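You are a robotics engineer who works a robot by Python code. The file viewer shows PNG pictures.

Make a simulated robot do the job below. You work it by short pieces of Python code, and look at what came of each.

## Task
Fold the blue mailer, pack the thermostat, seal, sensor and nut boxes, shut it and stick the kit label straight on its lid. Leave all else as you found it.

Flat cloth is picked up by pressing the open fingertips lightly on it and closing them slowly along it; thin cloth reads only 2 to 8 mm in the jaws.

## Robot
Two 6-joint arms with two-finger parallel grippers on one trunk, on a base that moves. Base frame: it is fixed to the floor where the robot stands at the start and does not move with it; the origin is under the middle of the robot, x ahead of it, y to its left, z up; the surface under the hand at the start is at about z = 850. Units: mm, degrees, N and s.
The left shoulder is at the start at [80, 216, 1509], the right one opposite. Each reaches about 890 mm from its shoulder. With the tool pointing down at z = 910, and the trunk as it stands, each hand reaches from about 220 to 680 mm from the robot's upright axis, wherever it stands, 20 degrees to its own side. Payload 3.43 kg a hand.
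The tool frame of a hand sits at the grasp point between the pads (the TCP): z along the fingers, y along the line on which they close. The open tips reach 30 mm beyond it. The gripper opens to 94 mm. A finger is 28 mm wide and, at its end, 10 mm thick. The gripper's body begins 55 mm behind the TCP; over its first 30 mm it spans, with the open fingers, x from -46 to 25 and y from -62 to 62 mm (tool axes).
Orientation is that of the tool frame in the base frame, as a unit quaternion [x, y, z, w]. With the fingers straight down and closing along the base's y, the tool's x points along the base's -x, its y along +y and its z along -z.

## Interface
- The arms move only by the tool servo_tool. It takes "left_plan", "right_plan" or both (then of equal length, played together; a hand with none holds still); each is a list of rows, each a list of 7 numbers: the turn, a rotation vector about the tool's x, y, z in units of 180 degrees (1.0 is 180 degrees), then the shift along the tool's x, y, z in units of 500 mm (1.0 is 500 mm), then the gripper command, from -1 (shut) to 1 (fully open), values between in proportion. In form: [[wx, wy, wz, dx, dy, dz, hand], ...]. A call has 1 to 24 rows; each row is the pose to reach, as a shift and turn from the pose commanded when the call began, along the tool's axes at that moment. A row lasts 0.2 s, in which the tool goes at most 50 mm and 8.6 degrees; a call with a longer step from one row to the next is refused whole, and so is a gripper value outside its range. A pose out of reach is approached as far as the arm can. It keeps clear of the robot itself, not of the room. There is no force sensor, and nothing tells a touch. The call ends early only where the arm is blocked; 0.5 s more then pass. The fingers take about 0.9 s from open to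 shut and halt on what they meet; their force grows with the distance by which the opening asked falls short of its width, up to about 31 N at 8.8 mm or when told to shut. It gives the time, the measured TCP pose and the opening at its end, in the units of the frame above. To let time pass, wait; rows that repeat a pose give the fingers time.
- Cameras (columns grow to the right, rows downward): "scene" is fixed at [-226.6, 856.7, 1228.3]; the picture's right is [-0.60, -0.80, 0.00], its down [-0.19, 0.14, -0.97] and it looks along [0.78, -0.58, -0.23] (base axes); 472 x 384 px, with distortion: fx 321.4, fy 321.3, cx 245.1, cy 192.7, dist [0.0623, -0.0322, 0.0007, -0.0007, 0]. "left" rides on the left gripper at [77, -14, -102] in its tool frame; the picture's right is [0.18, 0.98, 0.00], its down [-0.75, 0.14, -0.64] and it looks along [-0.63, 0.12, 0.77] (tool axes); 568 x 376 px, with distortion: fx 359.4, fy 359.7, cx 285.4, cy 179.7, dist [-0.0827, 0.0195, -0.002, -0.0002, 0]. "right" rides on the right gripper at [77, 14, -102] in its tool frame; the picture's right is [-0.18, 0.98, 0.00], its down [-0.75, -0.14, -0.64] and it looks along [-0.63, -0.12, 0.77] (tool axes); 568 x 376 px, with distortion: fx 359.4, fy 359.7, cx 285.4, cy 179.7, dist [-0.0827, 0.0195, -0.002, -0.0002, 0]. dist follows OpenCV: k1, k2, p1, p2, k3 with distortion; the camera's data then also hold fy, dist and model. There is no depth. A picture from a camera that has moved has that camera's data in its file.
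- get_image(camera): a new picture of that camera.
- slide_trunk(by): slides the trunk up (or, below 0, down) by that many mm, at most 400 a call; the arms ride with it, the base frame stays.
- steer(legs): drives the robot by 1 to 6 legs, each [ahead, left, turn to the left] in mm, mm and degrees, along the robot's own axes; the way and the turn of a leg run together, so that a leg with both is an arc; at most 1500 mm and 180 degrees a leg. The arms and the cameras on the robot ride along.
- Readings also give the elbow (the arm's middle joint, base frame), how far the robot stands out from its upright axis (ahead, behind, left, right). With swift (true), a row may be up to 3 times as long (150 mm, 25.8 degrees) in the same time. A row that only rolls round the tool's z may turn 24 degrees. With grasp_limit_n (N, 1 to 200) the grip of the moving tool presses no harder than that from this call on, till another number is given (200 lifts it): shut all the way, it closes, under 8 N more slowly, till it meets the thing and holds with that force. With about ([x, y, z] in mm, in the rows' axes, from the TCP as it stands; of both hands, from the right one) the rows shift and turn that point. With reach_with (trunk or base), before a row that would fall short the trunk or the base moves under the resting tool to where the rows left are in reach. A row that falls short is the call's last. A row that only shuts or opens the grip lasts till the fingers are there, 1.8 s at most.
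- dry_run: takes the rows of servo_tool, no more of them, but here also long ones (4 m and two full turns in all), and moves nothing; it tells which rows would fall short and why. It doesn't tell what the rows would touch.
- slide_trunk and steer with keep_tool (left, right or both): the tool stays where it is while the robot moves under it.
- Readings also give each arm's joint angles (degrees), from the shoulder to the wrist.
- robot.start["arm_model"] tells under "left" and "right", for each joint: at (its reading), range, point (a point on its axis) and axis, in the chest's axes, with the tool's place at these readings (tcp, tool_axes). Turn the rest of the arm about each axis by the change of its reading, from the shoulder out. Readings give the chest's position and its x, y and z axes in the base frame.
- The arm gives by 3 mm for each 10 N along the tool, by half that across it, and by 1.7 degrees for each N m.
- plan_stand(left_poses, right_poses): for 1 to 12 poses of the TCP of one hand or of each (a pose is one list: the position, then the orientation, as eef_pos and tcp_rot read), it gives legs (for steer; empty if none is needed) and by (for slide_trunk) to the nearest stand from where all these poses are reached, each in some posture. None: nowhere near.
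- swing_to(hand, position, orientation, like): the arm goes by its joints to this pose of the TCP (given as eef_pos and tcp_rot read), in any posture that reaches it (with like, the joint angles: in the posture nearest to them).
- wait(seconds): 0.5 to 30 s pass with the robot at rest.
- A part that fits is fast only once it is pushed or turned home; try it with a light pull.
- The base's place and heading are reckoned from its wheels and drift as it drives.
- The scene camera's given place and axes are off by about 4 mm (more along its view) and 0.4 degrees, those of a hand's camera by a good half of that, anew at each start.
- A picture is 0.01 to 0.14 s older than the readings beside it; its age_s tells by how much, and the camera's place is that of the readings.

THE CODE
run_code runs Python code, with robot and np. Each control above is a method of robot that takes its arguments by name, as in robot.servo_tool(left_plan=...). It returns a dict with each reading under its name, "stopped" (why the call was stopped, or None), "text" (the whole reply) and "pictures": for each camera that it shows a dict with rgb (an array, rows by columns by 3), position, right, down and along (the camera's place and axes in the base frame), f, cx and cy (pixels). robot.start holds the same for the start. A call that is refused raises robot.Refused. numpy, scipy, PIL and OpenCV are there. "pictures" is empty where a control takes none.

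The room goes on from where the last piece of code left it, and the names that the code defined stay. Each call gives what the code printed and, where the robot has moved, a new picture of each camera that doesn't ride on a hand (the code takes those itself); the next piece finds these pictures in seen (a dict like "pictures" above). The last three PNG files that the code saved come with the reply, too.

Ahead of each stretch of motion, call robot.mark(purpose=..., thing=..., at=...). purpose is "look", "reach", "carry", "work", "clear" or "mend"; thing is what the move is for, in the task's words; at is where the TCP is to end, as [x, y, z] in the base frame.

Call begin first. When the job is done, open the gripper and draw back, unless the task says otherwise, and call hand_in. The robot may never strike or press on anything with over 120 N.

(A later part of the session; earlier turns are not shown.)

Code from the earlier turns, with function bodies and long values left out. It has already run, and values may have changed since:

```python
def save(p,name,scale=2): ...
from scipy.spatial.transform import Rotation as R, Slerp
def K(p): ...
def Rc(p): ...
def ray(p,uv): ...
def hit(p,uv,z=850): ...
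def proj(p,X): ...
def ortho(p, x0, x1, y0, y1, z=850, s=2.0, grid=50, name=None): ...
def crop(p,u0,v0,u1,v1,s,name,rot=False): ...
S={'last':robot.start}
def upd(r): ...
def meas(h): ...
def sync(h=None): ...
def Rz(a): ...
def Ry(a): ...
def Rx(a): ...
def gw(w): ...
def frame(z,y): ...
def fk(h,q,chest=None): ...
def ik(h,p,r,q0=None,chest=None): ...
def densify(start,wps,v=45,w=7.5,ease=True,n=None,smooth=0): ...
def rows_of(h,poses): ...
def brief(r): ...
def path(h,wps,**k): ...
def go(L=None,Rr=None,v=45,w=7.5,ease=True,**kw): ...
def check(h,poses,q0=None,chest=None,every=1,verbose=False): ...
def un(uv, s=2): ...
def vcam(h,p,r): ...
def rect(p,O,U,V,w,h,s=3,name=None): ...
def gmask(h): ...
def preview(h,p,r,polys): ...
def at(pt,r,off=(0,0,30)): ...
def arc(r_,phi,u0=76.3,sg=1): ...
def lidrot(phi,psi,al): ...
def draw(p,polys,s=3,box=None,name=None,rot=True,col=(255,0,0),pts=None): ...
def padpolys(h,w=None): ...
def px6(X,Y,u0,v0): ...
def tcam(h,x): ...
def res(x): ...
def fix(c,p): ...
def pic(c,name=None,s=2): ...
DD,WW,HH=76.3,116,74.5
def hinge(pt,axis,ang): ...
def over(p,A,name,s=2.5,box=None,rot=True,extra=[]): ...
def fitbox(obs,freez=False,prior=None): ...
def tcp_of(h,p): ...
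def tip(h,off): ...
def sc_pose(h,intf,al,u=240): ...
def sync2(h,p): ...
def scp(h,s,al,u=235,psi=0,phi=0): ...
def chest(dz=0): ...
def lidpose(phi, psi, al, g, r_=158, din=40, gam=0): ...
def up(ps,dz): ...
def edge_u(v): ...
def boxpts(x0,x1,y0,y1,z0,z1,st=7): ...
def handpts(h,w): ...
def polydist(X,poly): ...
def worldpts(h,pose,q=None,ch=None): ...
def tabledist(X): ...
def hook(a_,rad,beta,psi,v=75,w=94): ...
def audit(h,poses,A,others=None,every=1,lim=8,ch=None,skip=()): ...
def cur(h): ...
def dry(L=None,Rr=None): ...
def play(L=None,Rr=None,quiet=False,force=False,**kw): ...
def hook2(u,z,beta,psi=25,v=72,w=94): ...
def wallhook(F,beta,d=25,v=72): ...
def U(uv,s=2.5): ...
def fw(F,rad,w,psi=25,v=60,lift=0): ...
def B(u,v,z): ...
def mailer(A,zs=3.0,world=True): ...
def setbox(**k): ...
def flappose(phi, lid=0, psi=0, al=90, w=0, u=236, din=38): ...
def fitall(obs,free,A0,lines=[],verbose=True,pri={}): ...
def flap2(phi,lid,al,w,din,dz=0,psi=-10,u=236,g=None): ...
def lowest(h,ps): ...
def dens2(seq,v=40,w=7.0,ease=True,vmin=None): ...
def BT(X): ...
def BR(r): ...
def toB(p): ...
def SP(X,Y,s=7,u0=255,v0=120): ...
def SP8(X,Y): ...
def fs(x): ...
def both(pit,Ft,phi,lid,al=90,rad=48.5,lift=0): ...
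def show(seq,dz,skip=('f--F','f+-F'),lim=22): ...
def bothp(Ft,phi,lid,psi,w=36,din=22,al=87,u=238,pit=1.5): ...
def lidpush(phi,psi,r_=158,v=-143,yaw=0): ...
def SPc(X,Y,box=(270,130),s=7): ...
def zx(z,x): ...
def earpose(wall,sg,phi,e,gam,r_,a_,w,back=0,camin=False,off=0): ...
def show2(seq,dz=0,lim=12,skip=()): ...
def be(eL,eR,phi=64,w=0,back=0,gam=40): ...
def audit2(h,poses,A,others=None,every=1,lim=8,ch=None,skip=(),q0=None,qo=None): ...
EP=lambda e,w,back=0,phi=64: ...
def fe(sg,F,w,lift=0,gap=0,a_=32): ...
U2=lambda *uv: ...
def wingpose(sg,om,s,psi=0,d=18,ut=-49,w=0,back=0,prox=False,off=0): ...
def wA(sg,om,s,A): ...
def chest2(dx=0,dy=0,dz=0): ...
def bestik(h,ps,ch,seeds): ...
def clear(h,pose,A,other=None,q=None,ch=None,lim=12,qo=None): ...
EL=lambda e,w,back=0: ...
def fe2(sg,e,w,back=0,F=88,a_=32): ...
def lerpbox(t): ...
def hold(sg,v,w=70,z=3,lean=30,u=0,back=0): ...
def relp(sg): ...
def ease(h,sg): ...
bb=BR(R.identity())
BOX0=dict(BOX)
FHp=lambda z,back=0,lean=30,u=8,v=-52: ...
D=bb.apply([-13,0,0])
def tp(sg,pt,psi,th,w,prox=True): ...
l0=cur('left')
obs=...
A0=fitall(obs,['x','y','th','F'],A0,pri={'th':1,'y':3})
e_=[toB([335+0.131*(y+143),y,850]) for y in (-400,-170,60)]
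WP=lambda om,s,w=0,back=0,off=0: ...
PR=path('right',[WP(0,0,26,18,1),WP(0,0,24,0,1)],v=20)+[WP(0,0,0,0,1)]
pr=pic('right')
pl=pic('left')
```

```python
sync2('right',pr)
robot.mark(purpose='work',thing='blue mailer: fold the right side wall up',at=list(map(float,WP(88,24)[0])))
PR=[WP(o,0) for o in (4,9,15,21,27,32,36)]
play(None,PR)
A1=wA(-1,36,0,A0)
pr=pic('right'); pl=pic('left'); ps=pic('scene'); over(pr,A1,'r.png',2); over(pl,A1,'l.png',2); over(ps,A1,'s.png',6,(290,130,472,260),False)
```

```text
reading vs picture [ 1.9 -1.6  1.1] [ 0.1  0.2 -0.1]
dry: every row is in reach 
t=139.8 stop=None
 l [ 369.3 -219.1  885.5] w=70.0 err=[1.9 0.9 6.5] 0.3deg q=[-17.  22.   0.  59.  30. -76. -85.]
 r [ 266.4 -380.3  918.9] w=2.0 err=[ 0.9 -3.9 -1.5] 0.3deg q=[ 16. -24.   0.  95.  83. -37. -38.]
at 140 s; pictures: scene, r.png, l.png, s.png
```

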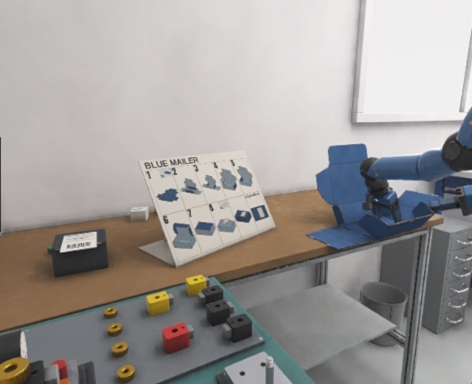

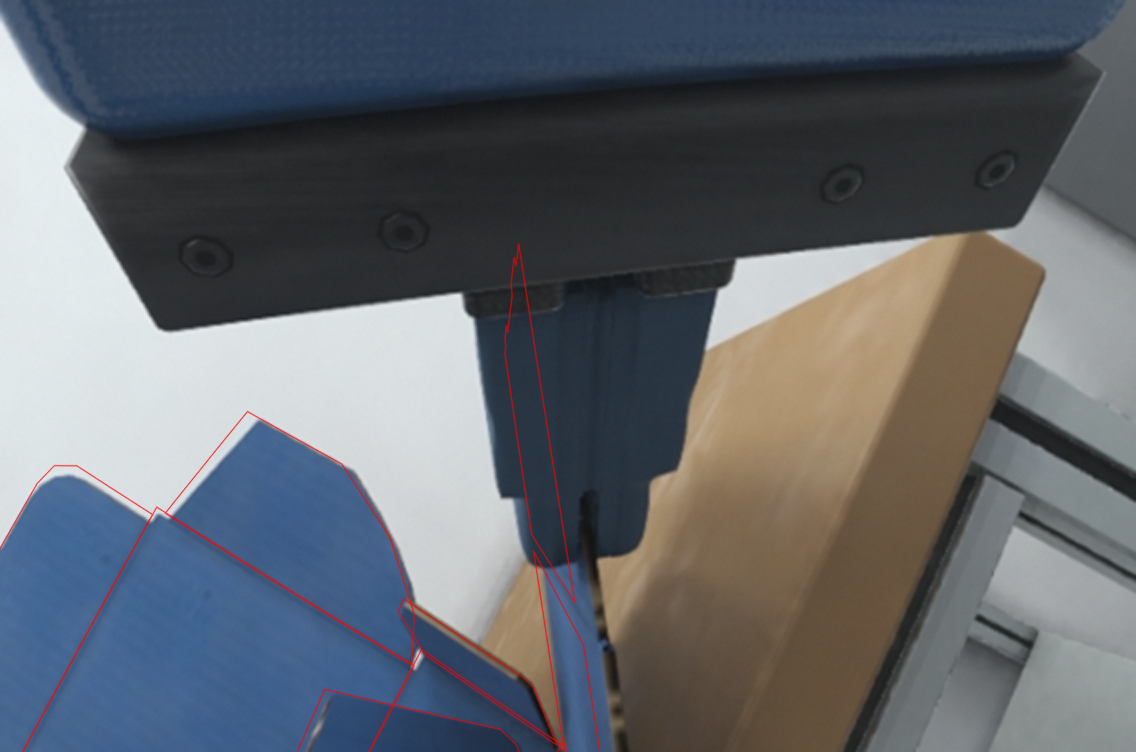

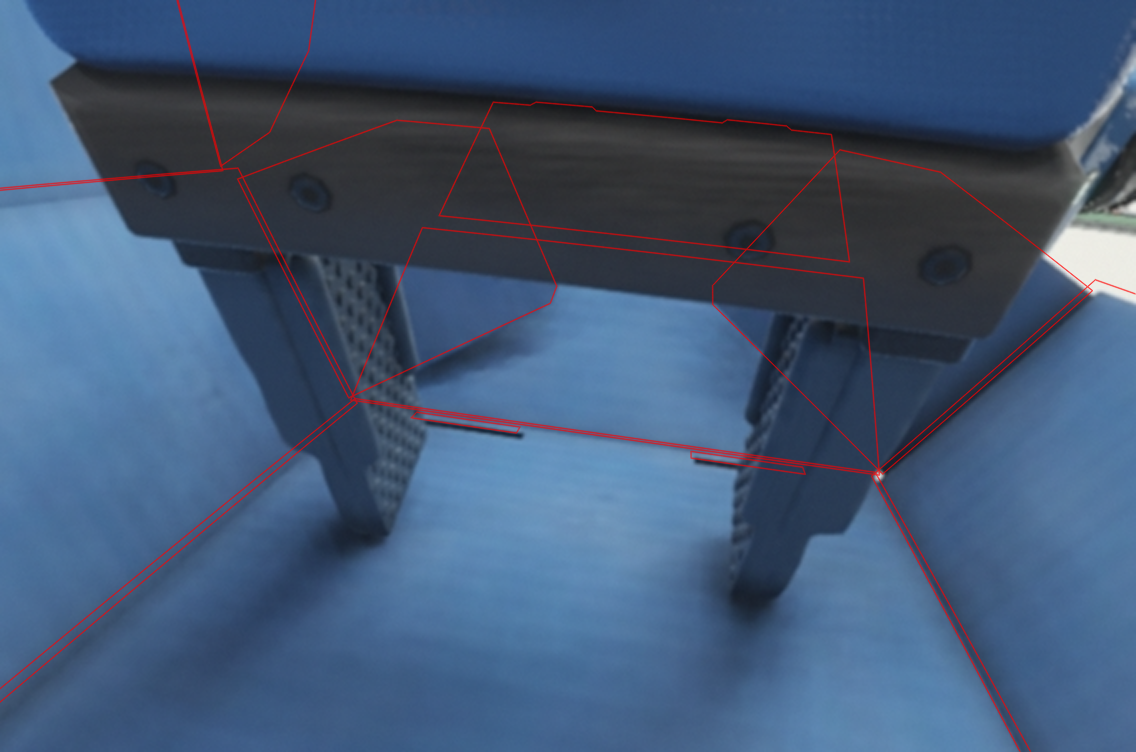

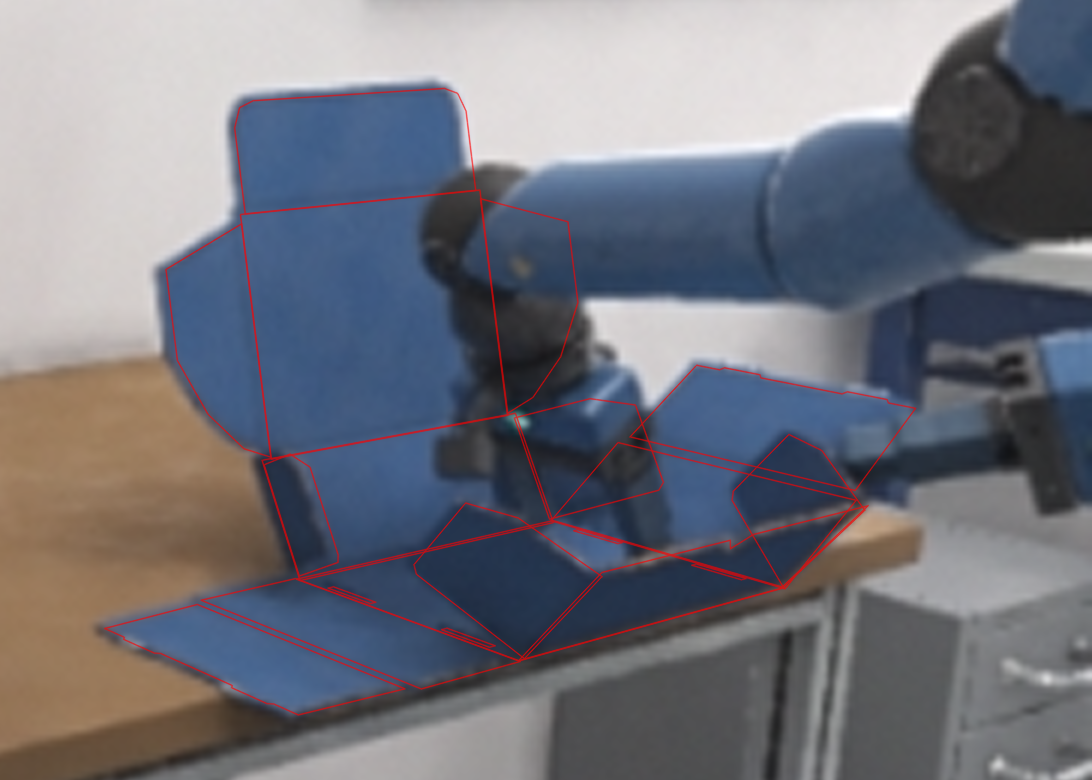

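```python
PR=[WP(36,s) for s in (4,10,17,24,31,38,45,51,55)]
play(None,PR)
A1=wA(-1,36,55,A0)
pr=pic('right'); pl=pic('left'); ps=pic('scene'); over(pr,A1,'r.png',2.5); over(pl,A1,'l.png',1.5); over(ps,A1,'s.png',6,(290,130,472,260),False)
```

```text
dry: every row is in reach 
t=142.1 stop=None
 l [ 368.9 -219.2  885.5] w=70.0 err=[1.5 0.8 6.5] 0.3deg q=[-17.  22.   0.  59.  30. -76. -85.]
 r [ 268.4 -346.3  937.7] w=2.0 err=[-0.4 -1.   0.8] 0.6deg q=[-24. -24.   0. 107. -41. -38.  51.]
at 142 s; pictures: scene, r.png, l.png, s.png
```

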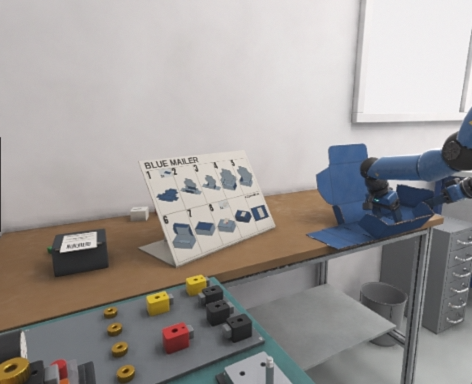

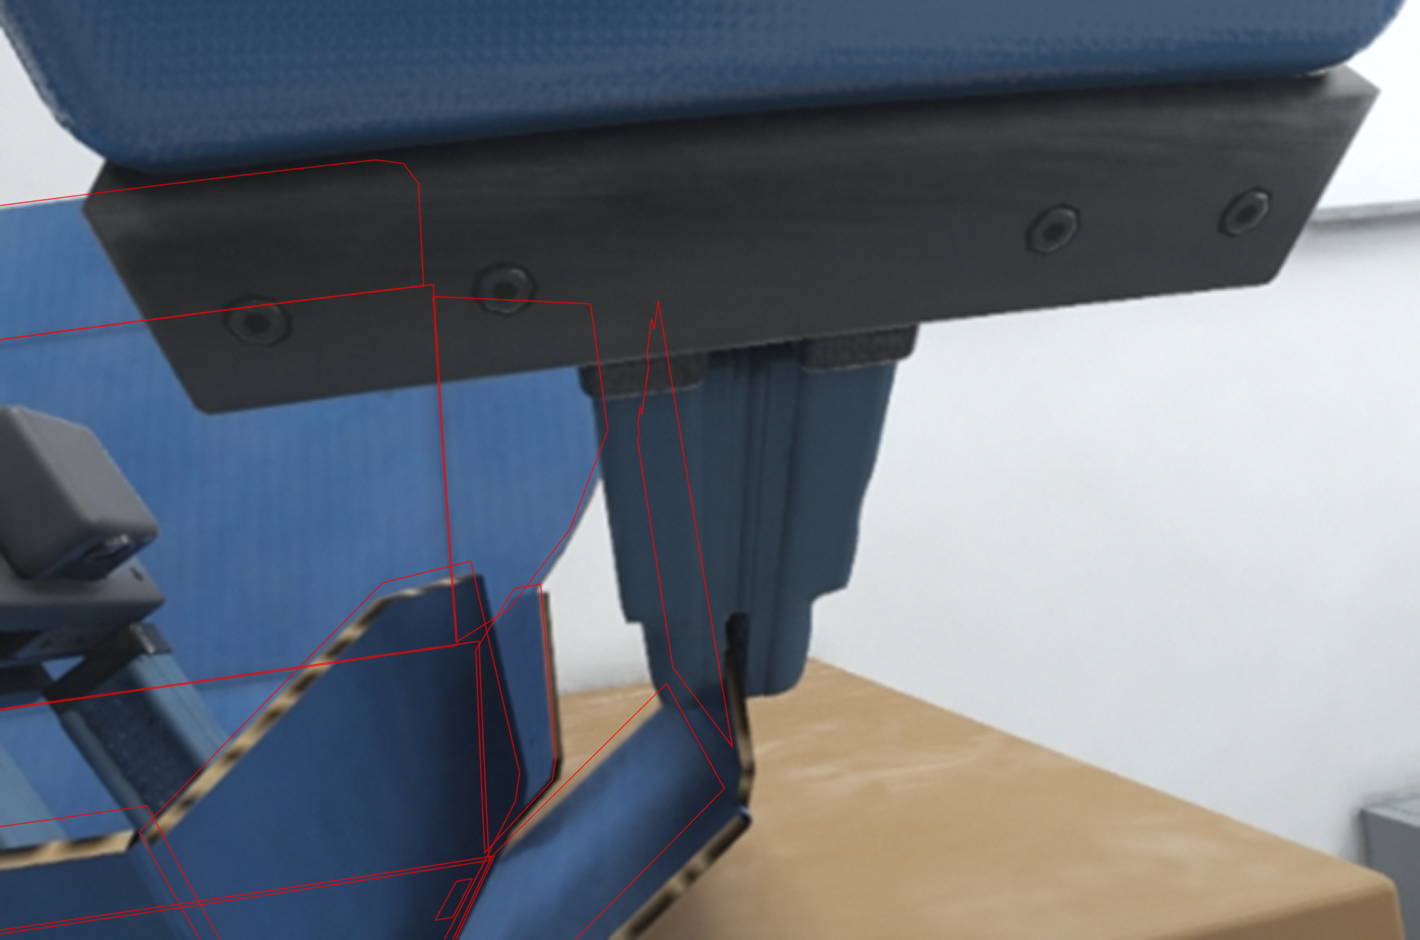

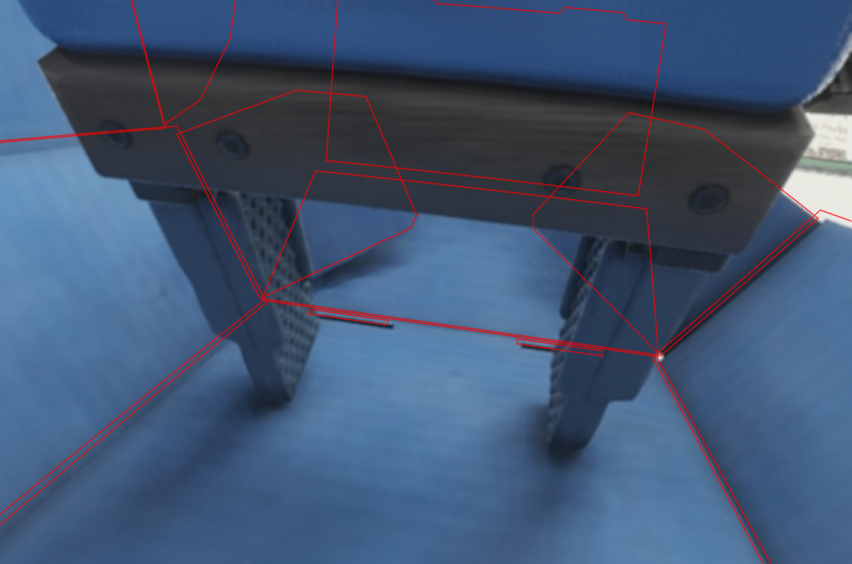

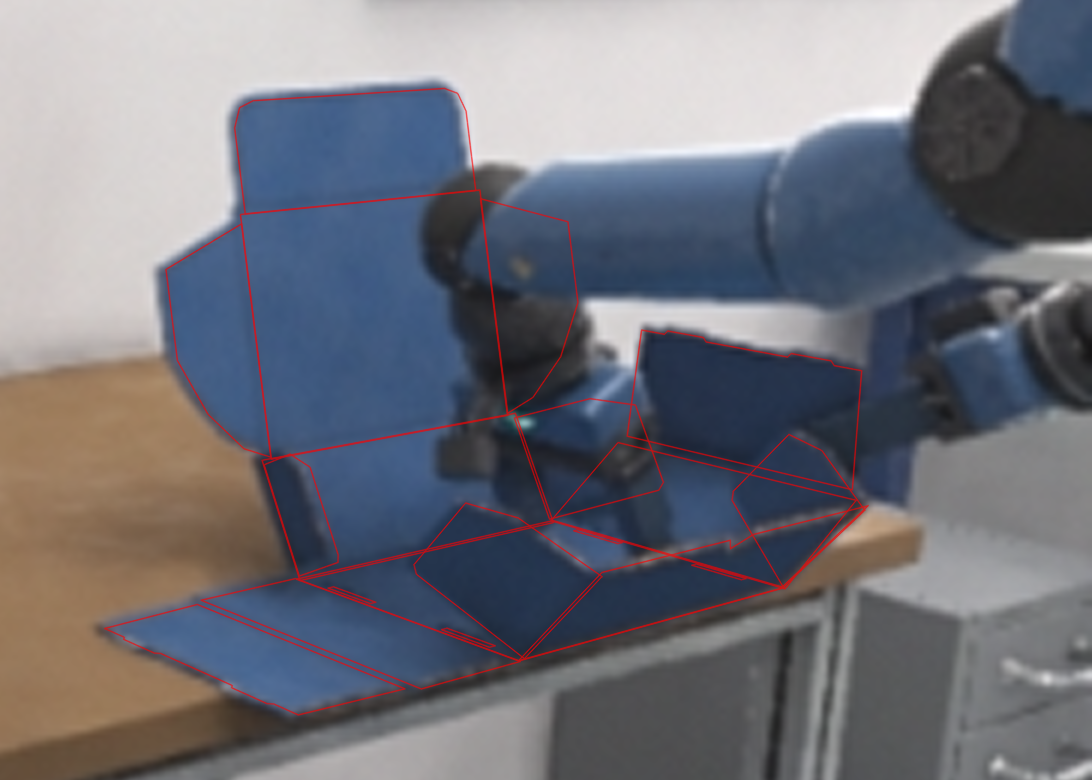

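```python
crop(pr,240,20,310,110,10,'z.png',True)
KS=[(36,60),(36,67),(37,73),(40,74),(46,69),(53,62),(60,55),(67,48),(74,41),(80,35),(85,30),(88,27)]
PR=[WP(*k) for k in KS]
play(None,PR)
A1=wA(-1,88,27,dict(A0,eFR=90,eBR=90))
pr=pic('right'); pl=pic('left'); ps=pic('scene'); over(pr,A1,'r.png',2.5); over(pl,A1,'l.png',2)
```

```text
dry: every row is in reach 
t=144.9 stop=None
 l [ 368.3 -221.   885.1] w=70.1 err=[ 0.9 -1.   6.1] 0.3deg q=[-17.  22.   0.  59.  30. -76. -85.]
 r [ 276.1 -271.1  965.9] w=2.0 err=[-0.7 -2.5  0.6] 0.3deg q=[-47. -12.   0. 101. -58. -71.  50.]
at 145 s; pictures: scene, z.png, r.png, l.png
```

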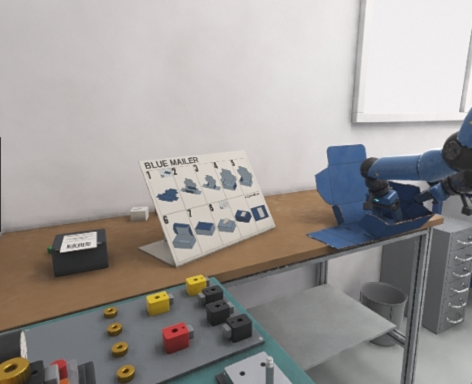

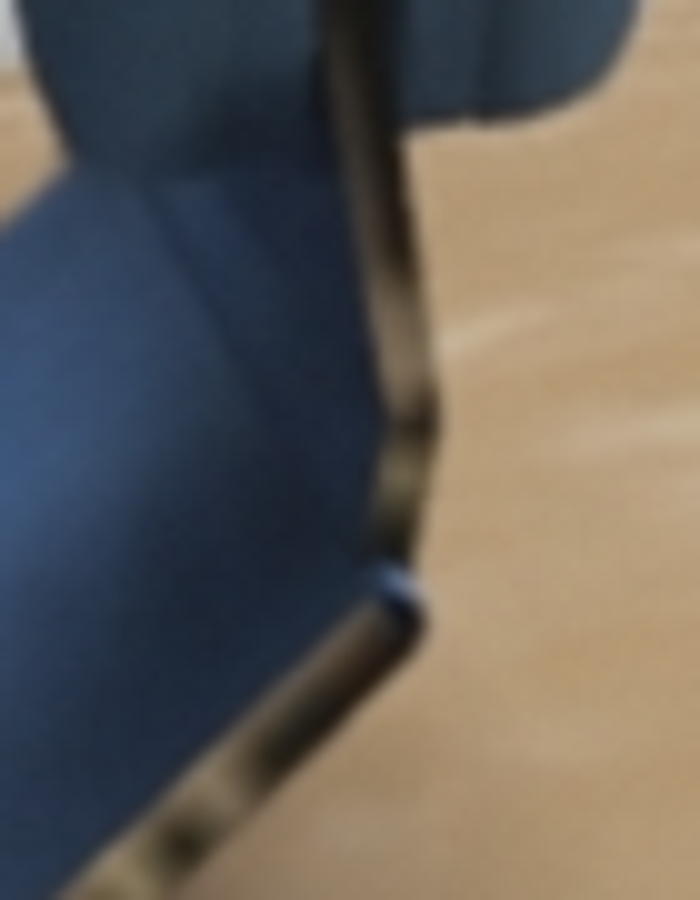

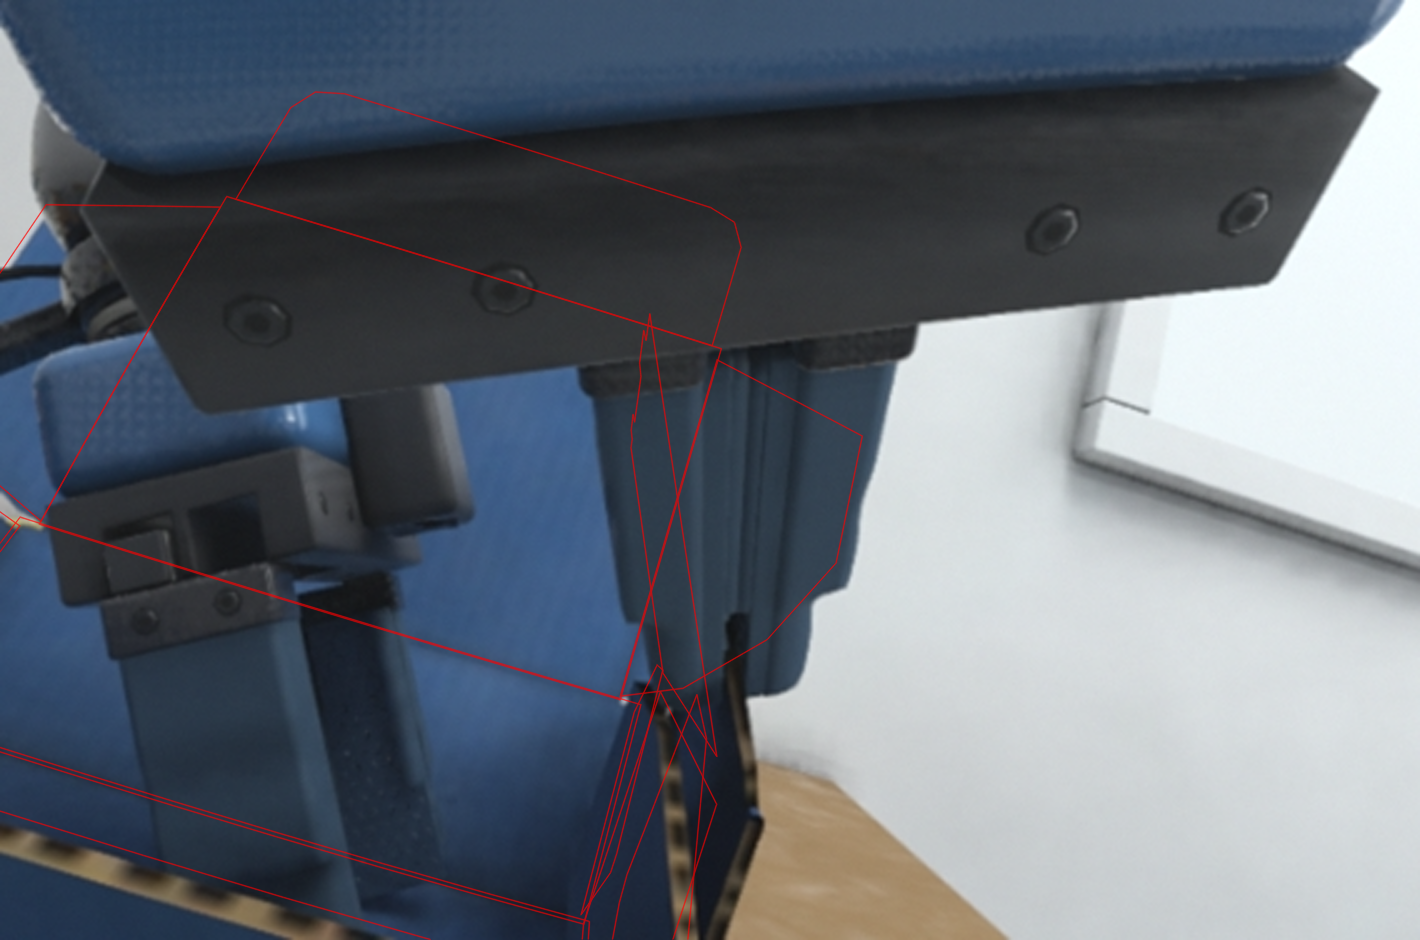

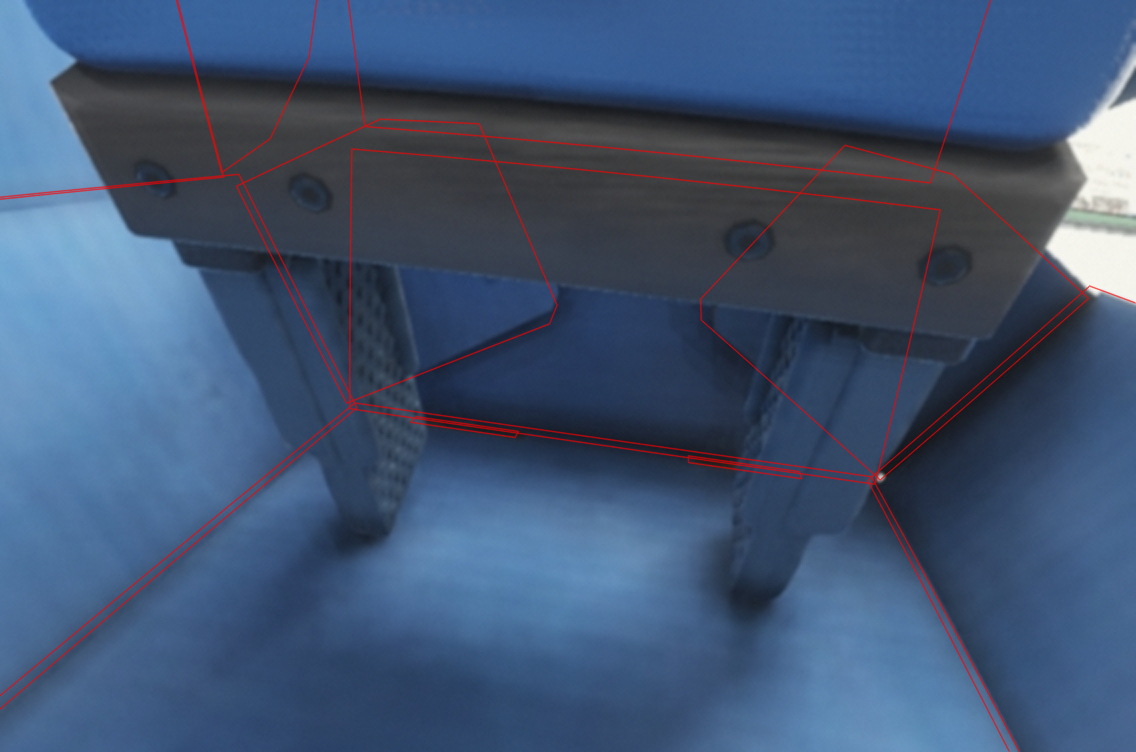

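```python
A0=wA(-1,86,29,dict(A0,eFR=90,eBR=90))
def earpt(wall,phi,e,t,sg=1):
    """point on the chamfer (t=0 tip corner, 1 upper corner)"""
    k=1 if wall=='B' else -1; r_=57.7+12*t; a_=71.5-24*t; f=np.radians(phi); ee=np.radians(e); n=a_*np.sin(ee)
    return np.array([k*(DD+r_*np.cos(f)-n*np.sin(f)),sg*(114.5+a_*np.cos(ee)),1.5+r_*np.sin(f)+n*np.cos(f)])
def twotip(pf,pb,v,lean=0,c=3.0):
    """tips (c mm outside the pads) at pf and pb (u,z), both at v; camera toward +v"""
    pf=np.array([pf[0],v,pf[2]]); pb=np.array([pb[0],v,pb[2]]); y=(pb-pf); d=np.linalg.norm(y); y/=d
    z=np.array([y[2],0,-y[0]]); z=z*np.cos(np.radians(lean))+np.array([0,-np.sin(np.radians(lean)),0])
    return at((pf+pb)/2,zx(z,(0,1,0)))+(gw(d-2*c),)
pf=earpt('F',A0['F'],A0['eFL'],.55); pb=earpt('B',A0['Bk'],A0['eBL'],.55); print(pf,pb)
SO=twotip(pf+[0,0,24],pf+[99.6,0,24+8.5],138)
l0=cur('left')
PL=densify(l0,[(l0[0]+bb.apply([0,8,22]),l0[1],l0[2]),(B(-2,15,112),Slerp([0,1],R.concatenate([l0[1],SO[1]]))(.35),gw(80)),(SO[0]+bb.apply([3,-45,6]),Slerp([0,1],R.concatenate([l0[1],SO[1]]))(.85),1.),SO],v=36)
audit2('left',PL,A0,cur('right'),qo=S['last']['right_joint angles']); dry(PL)
```

```text
[-68.2 135.9  85.2] [ 60.5 139.9  83. ]
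left 8 rows, ik 0.0 min [ -16.   13.    0.   61.   -0. -105.  -88.] max [ -8.  21.   0.  96.  30. -78. -79.] step 9.0 end [  -8.   13.    0.   96.   -0. -104.  -88.]
dry: every row is in reach
at 145 s; pictures: scene
```

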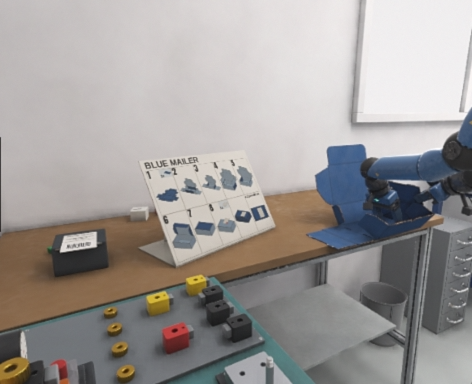

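```python
robot.mark(purpose='reach',thing='blue mailer: tops of the two left ears',at=list(map(float,SO[0]-[0,0,24])))
play(PL)
pr=pic('right'); pl=pic('left'); ps=pic('scene'); over(pr,A0,'r.png',2); over(pl,A0,'l.png',2.5); over(ps,A0,'s.png',6,(290,130,472,260),False)
```

```text
dry: every row is in reach 
t=146.8 stop=None
 l [361.1 -36.7 996.8] w=93.3 err=[-2.4 -0.8  3.4] 0.3deg q=[  -8.   12.    0.   98.    0. -106.  -88.]
 r [ 278.4 -270.5  965.4] w=2.0 err=[ 1.6 -1.9  0.1] 0.6deg q=[-47. -12.   0. 101. -58. -70.  50.]
at 147 s; pictures: scene, r.png, l.png, s.png
```

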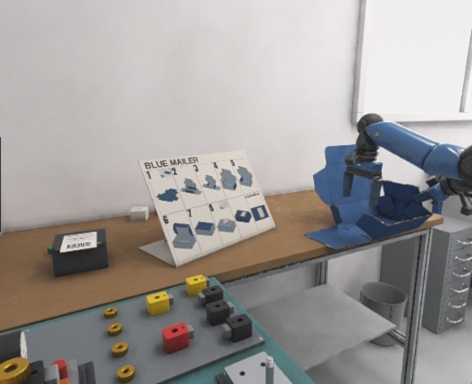

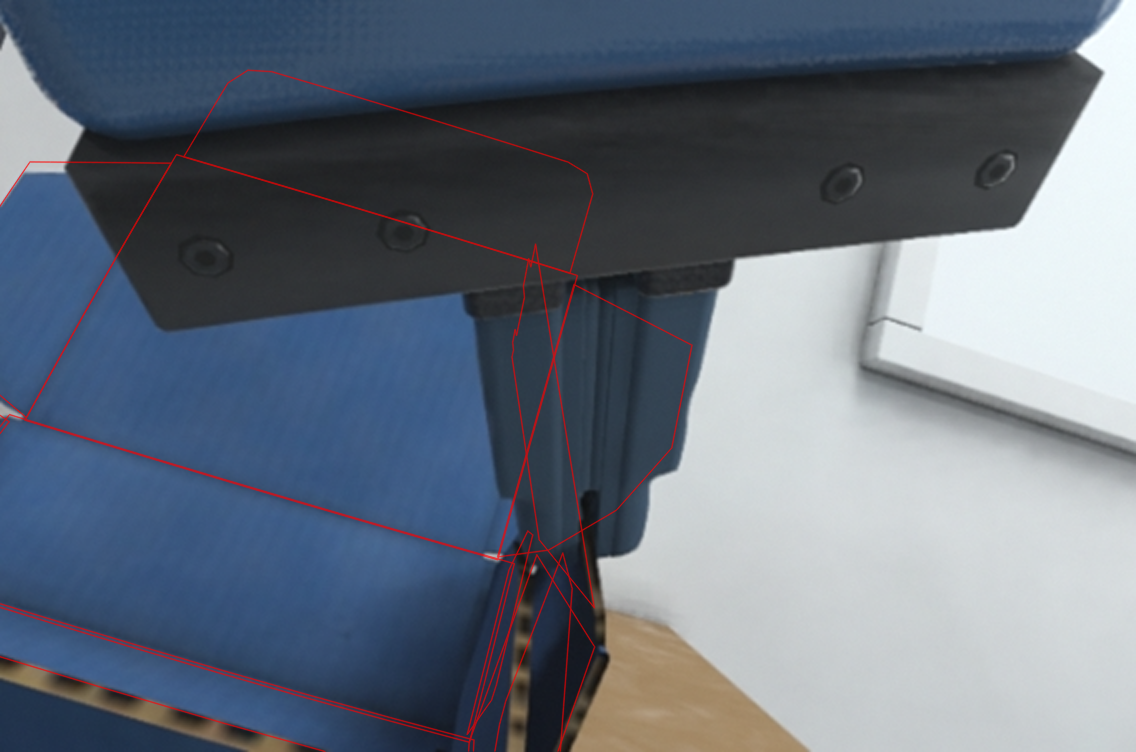

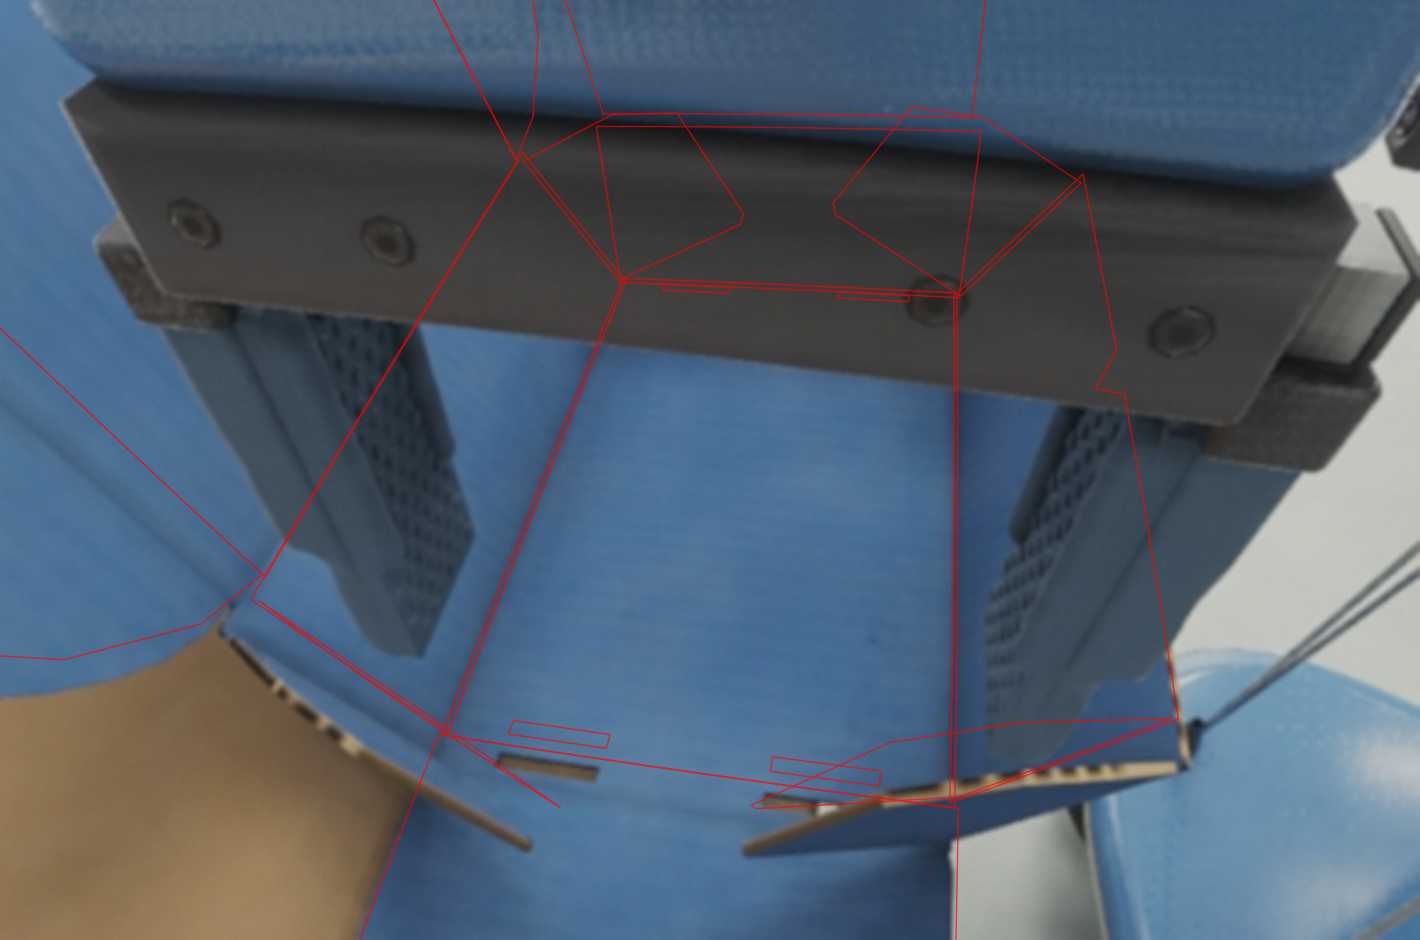

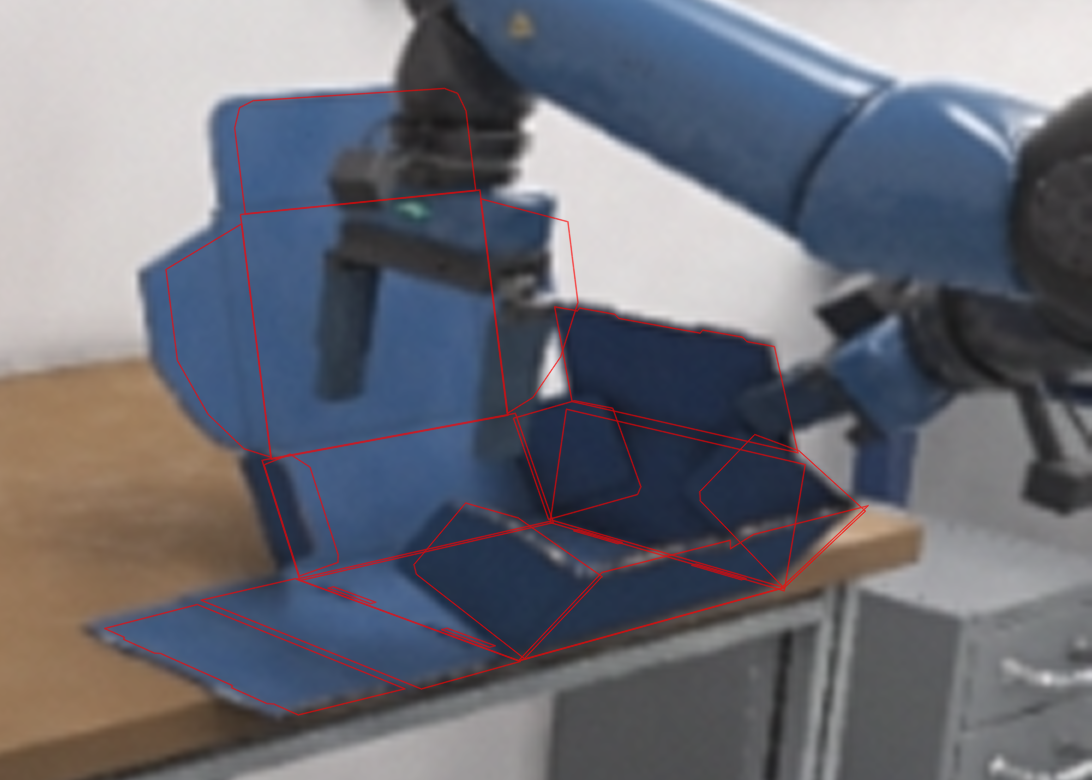

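```python
obs=[(pl,U((498,761)),'',(55.5,110.5,3)),(pl,U((597,774)),'',(24.5,110.5,3)),(pl,U((765,801)),'',(-24.5,110.5,3)),(pl,U((951,843)),'oL',0),(pl,U((1180,762)),'F',2),(pl,U((226,626)),'Bk',2),
(pl,U((531,843)),'eBL',2),(pl,U((357,745)),'eBL',3),(pl,U((279,682)),'eBL',4),(pl,U((745,846)),'eFL',2),(pl,U((882,793)),'eFL',3),(pl,U((1025,770)),'eFL',4),(pr,U2(490,557),'Lid',0),(pr,U2(12,412),'Lid',1)]
lines=[(pl,U((590,350)),'base',1,2),(pl,U((955,400)),'base',0,3)]
A0=fitall(obs,['x','y','th','F','Bk','eFL','eBL'],A0,lines)
A0=wA(-1,78,37,A0)
over(pl,A0,'l.png',2.5); over(ps,A0,'s.png',6,(290,130,472,260),False)
sync2('left',pl)
pf=earpt('F',A0['F'],A0['eFL'],.55); pb=earpt('B',A0['Bk'],A0['eBL'],.55); print(pf,pb,earpt('F',A0['F'],A0['eFL'],0),earpt('B',A0['Bk'],A0['eBL'],0))
print(tip('left',(0,50,30)),tip('left',(0,-50,30)))
```

```text
{'x': 371.2, 'y': -166.0, 'th': -6.4, 'F': 54.8, 'Bk': 58.6, 'eFL': 68.1, 'eBL': 63.0} res [ 0.1  2.6  0.2  1.5  1.   2.2 -0.9  0.2 -0.7 -0.2  1.4 -1.1  1.   0.2 -0.6 -0.1 -1.3 -1.   1.7 -0.1 -1.4  0.3  1.5 -0.5  6.6 -0.2  0.5 -3.6  1.3  0.9]
reading vs picture [ 0.  -2.4 -1.9] [-0.1 -0.1  0.1]
[-69.1 136.3  85.2] [ 65.5 140.9  83.5] [-55.3 141.2  86.9] [ 52.  146.9  84. ]
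[ 28.1 127.7 121.3] [-71.5 126.9 112.5]
at 147 s; pictures: l.png, s.png
```

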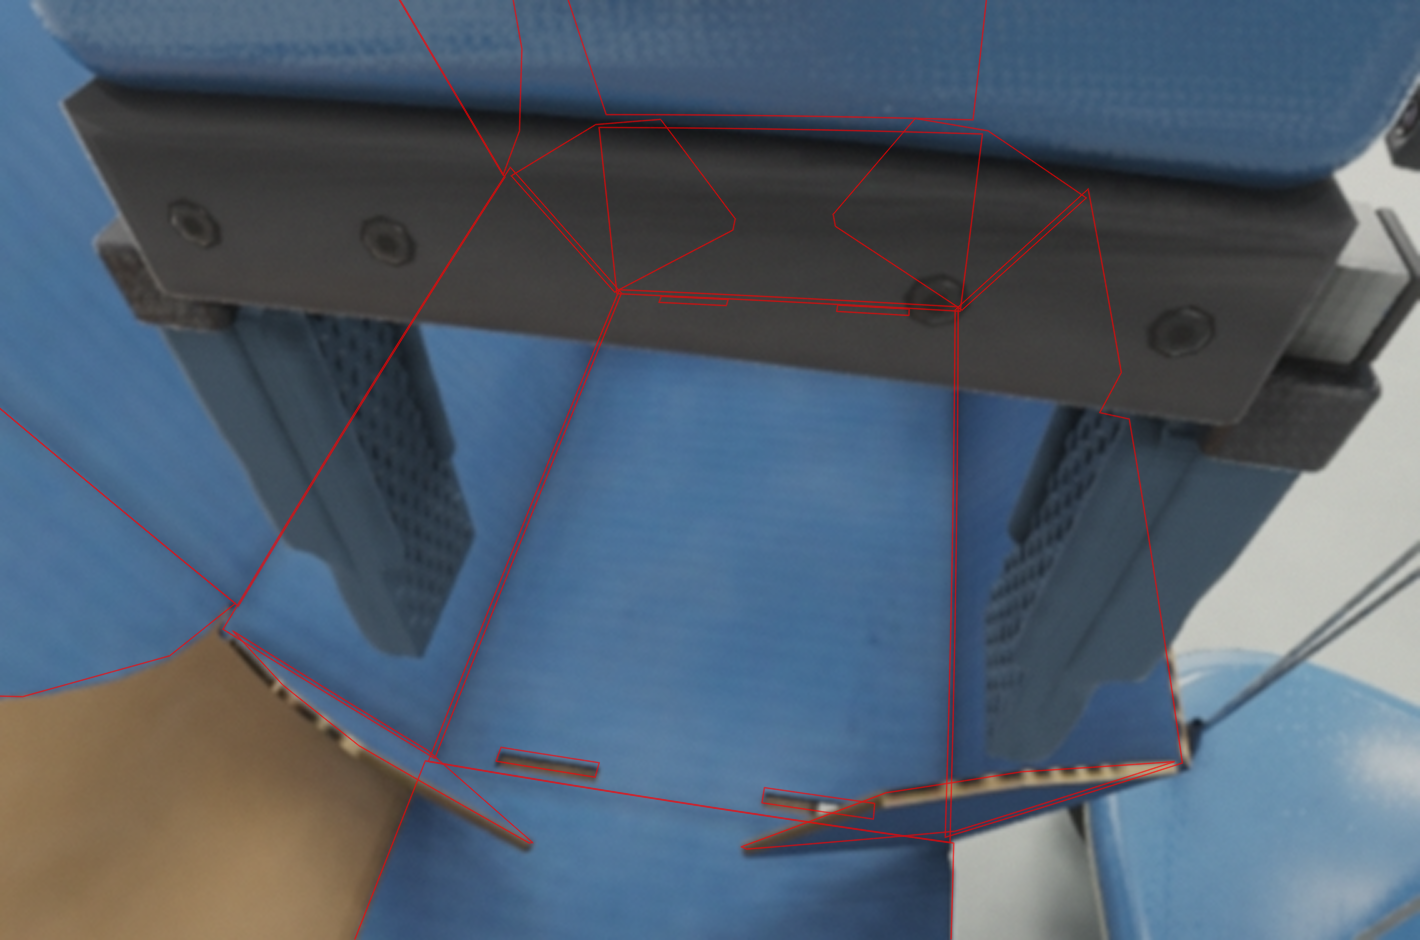

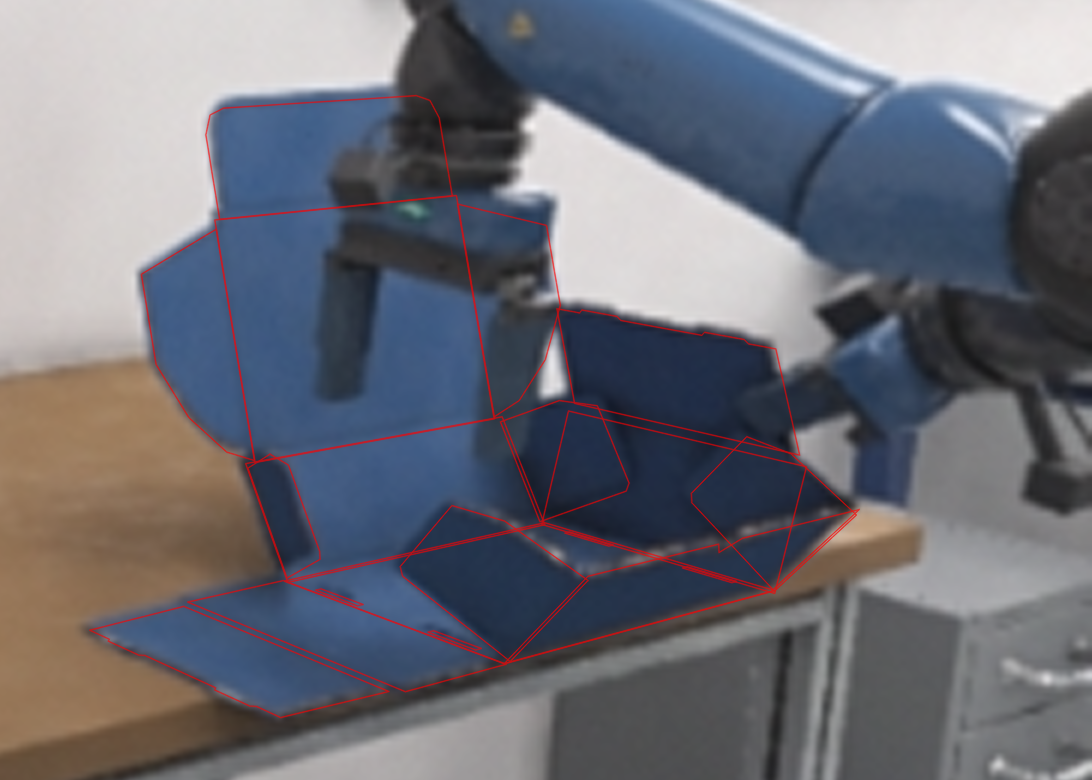

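```python
T_=.5; VV=138.5
def fp(F,d): return earpt('F',F,A0['eFL'],T_)-[0,0,d]
def bp(Bk,d): return earpt('B',Bk,A0['eBL'],T_)-[0,0,d]
def st1(F,d,zb): 
    p=fp(F,d); return twotip(p,[p[0]+np.sqrt(100**2-(zb-p[2])**2),0,zb],VV)
F0=A0['F']; 
F1=[F for F in np.arange(60,90,.25) if np.linalg.norm((fp(F,3)-bp(A0['Bk'],-3))[[0,2]])<=100][0]; print(F1,fp(F1,3),bp(A0['Bk'],0))
PL=path('left',[st1(F0,-7,101)],v=20,ease=False)+[st1(F0,0,94),st1(F0+1,3,92)]+[st1(F,3.5,91) for F in np.linspace(F0+4,F1,5)]
audit2('left',PL,A0,cur('right'),qo=S['last']['right_joint angles'],skip=('f--eFL',),lim=4)
robot.mark(purpose='work',thing='blue mailer: draw the front and back walls upright by the left ears',at=list(map(float,PL[-1][0])))
play(PL)
A1=dict(A0,F=F1)
pr=pic('right'); pl=pic('left'); ps=pic('scene'); over(pr,A1,'r.png',2); over(pl,A1,'l.png',2.5); over(ps,A1,'s.png',6,(290,130,472,260),False)
print(tip('left',(0,50,30)),tip('left',(0,-50,30)))
```

```text
78.75 [-34.6 136.7  71.7] [ 64.2 141.5  83.5]
left 9 rows, ik 0.0 min [  -7.   12.    0.   90.   -0. -103.  -90.] max [ -6.  13.   0.  96.   0. -91. -89.] step 2.0 end [ -6.  13.   0.  90.  -0. -91. -90.]
dry: every row is in reach 
t=149.1 stop=None
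 l [398.9 -29.1 961.1] w=92.3 err=[3.9 0.2 0.6] 0.2deg q=[ -6.  13.   0.  89.  -0. -92. -90.]
 r [ 278.  -270.1  965.4] w=2.0 err=[ 1.2 -1.5  0.1] 1.1deg q=[-47. -12.   0. 101. -58. -70.  50.]
[ 67.2 139.2  91.5] [-30.8 139.2  71.9]
at 149 s; pictures: scene, r.png, l.png, s.png
```

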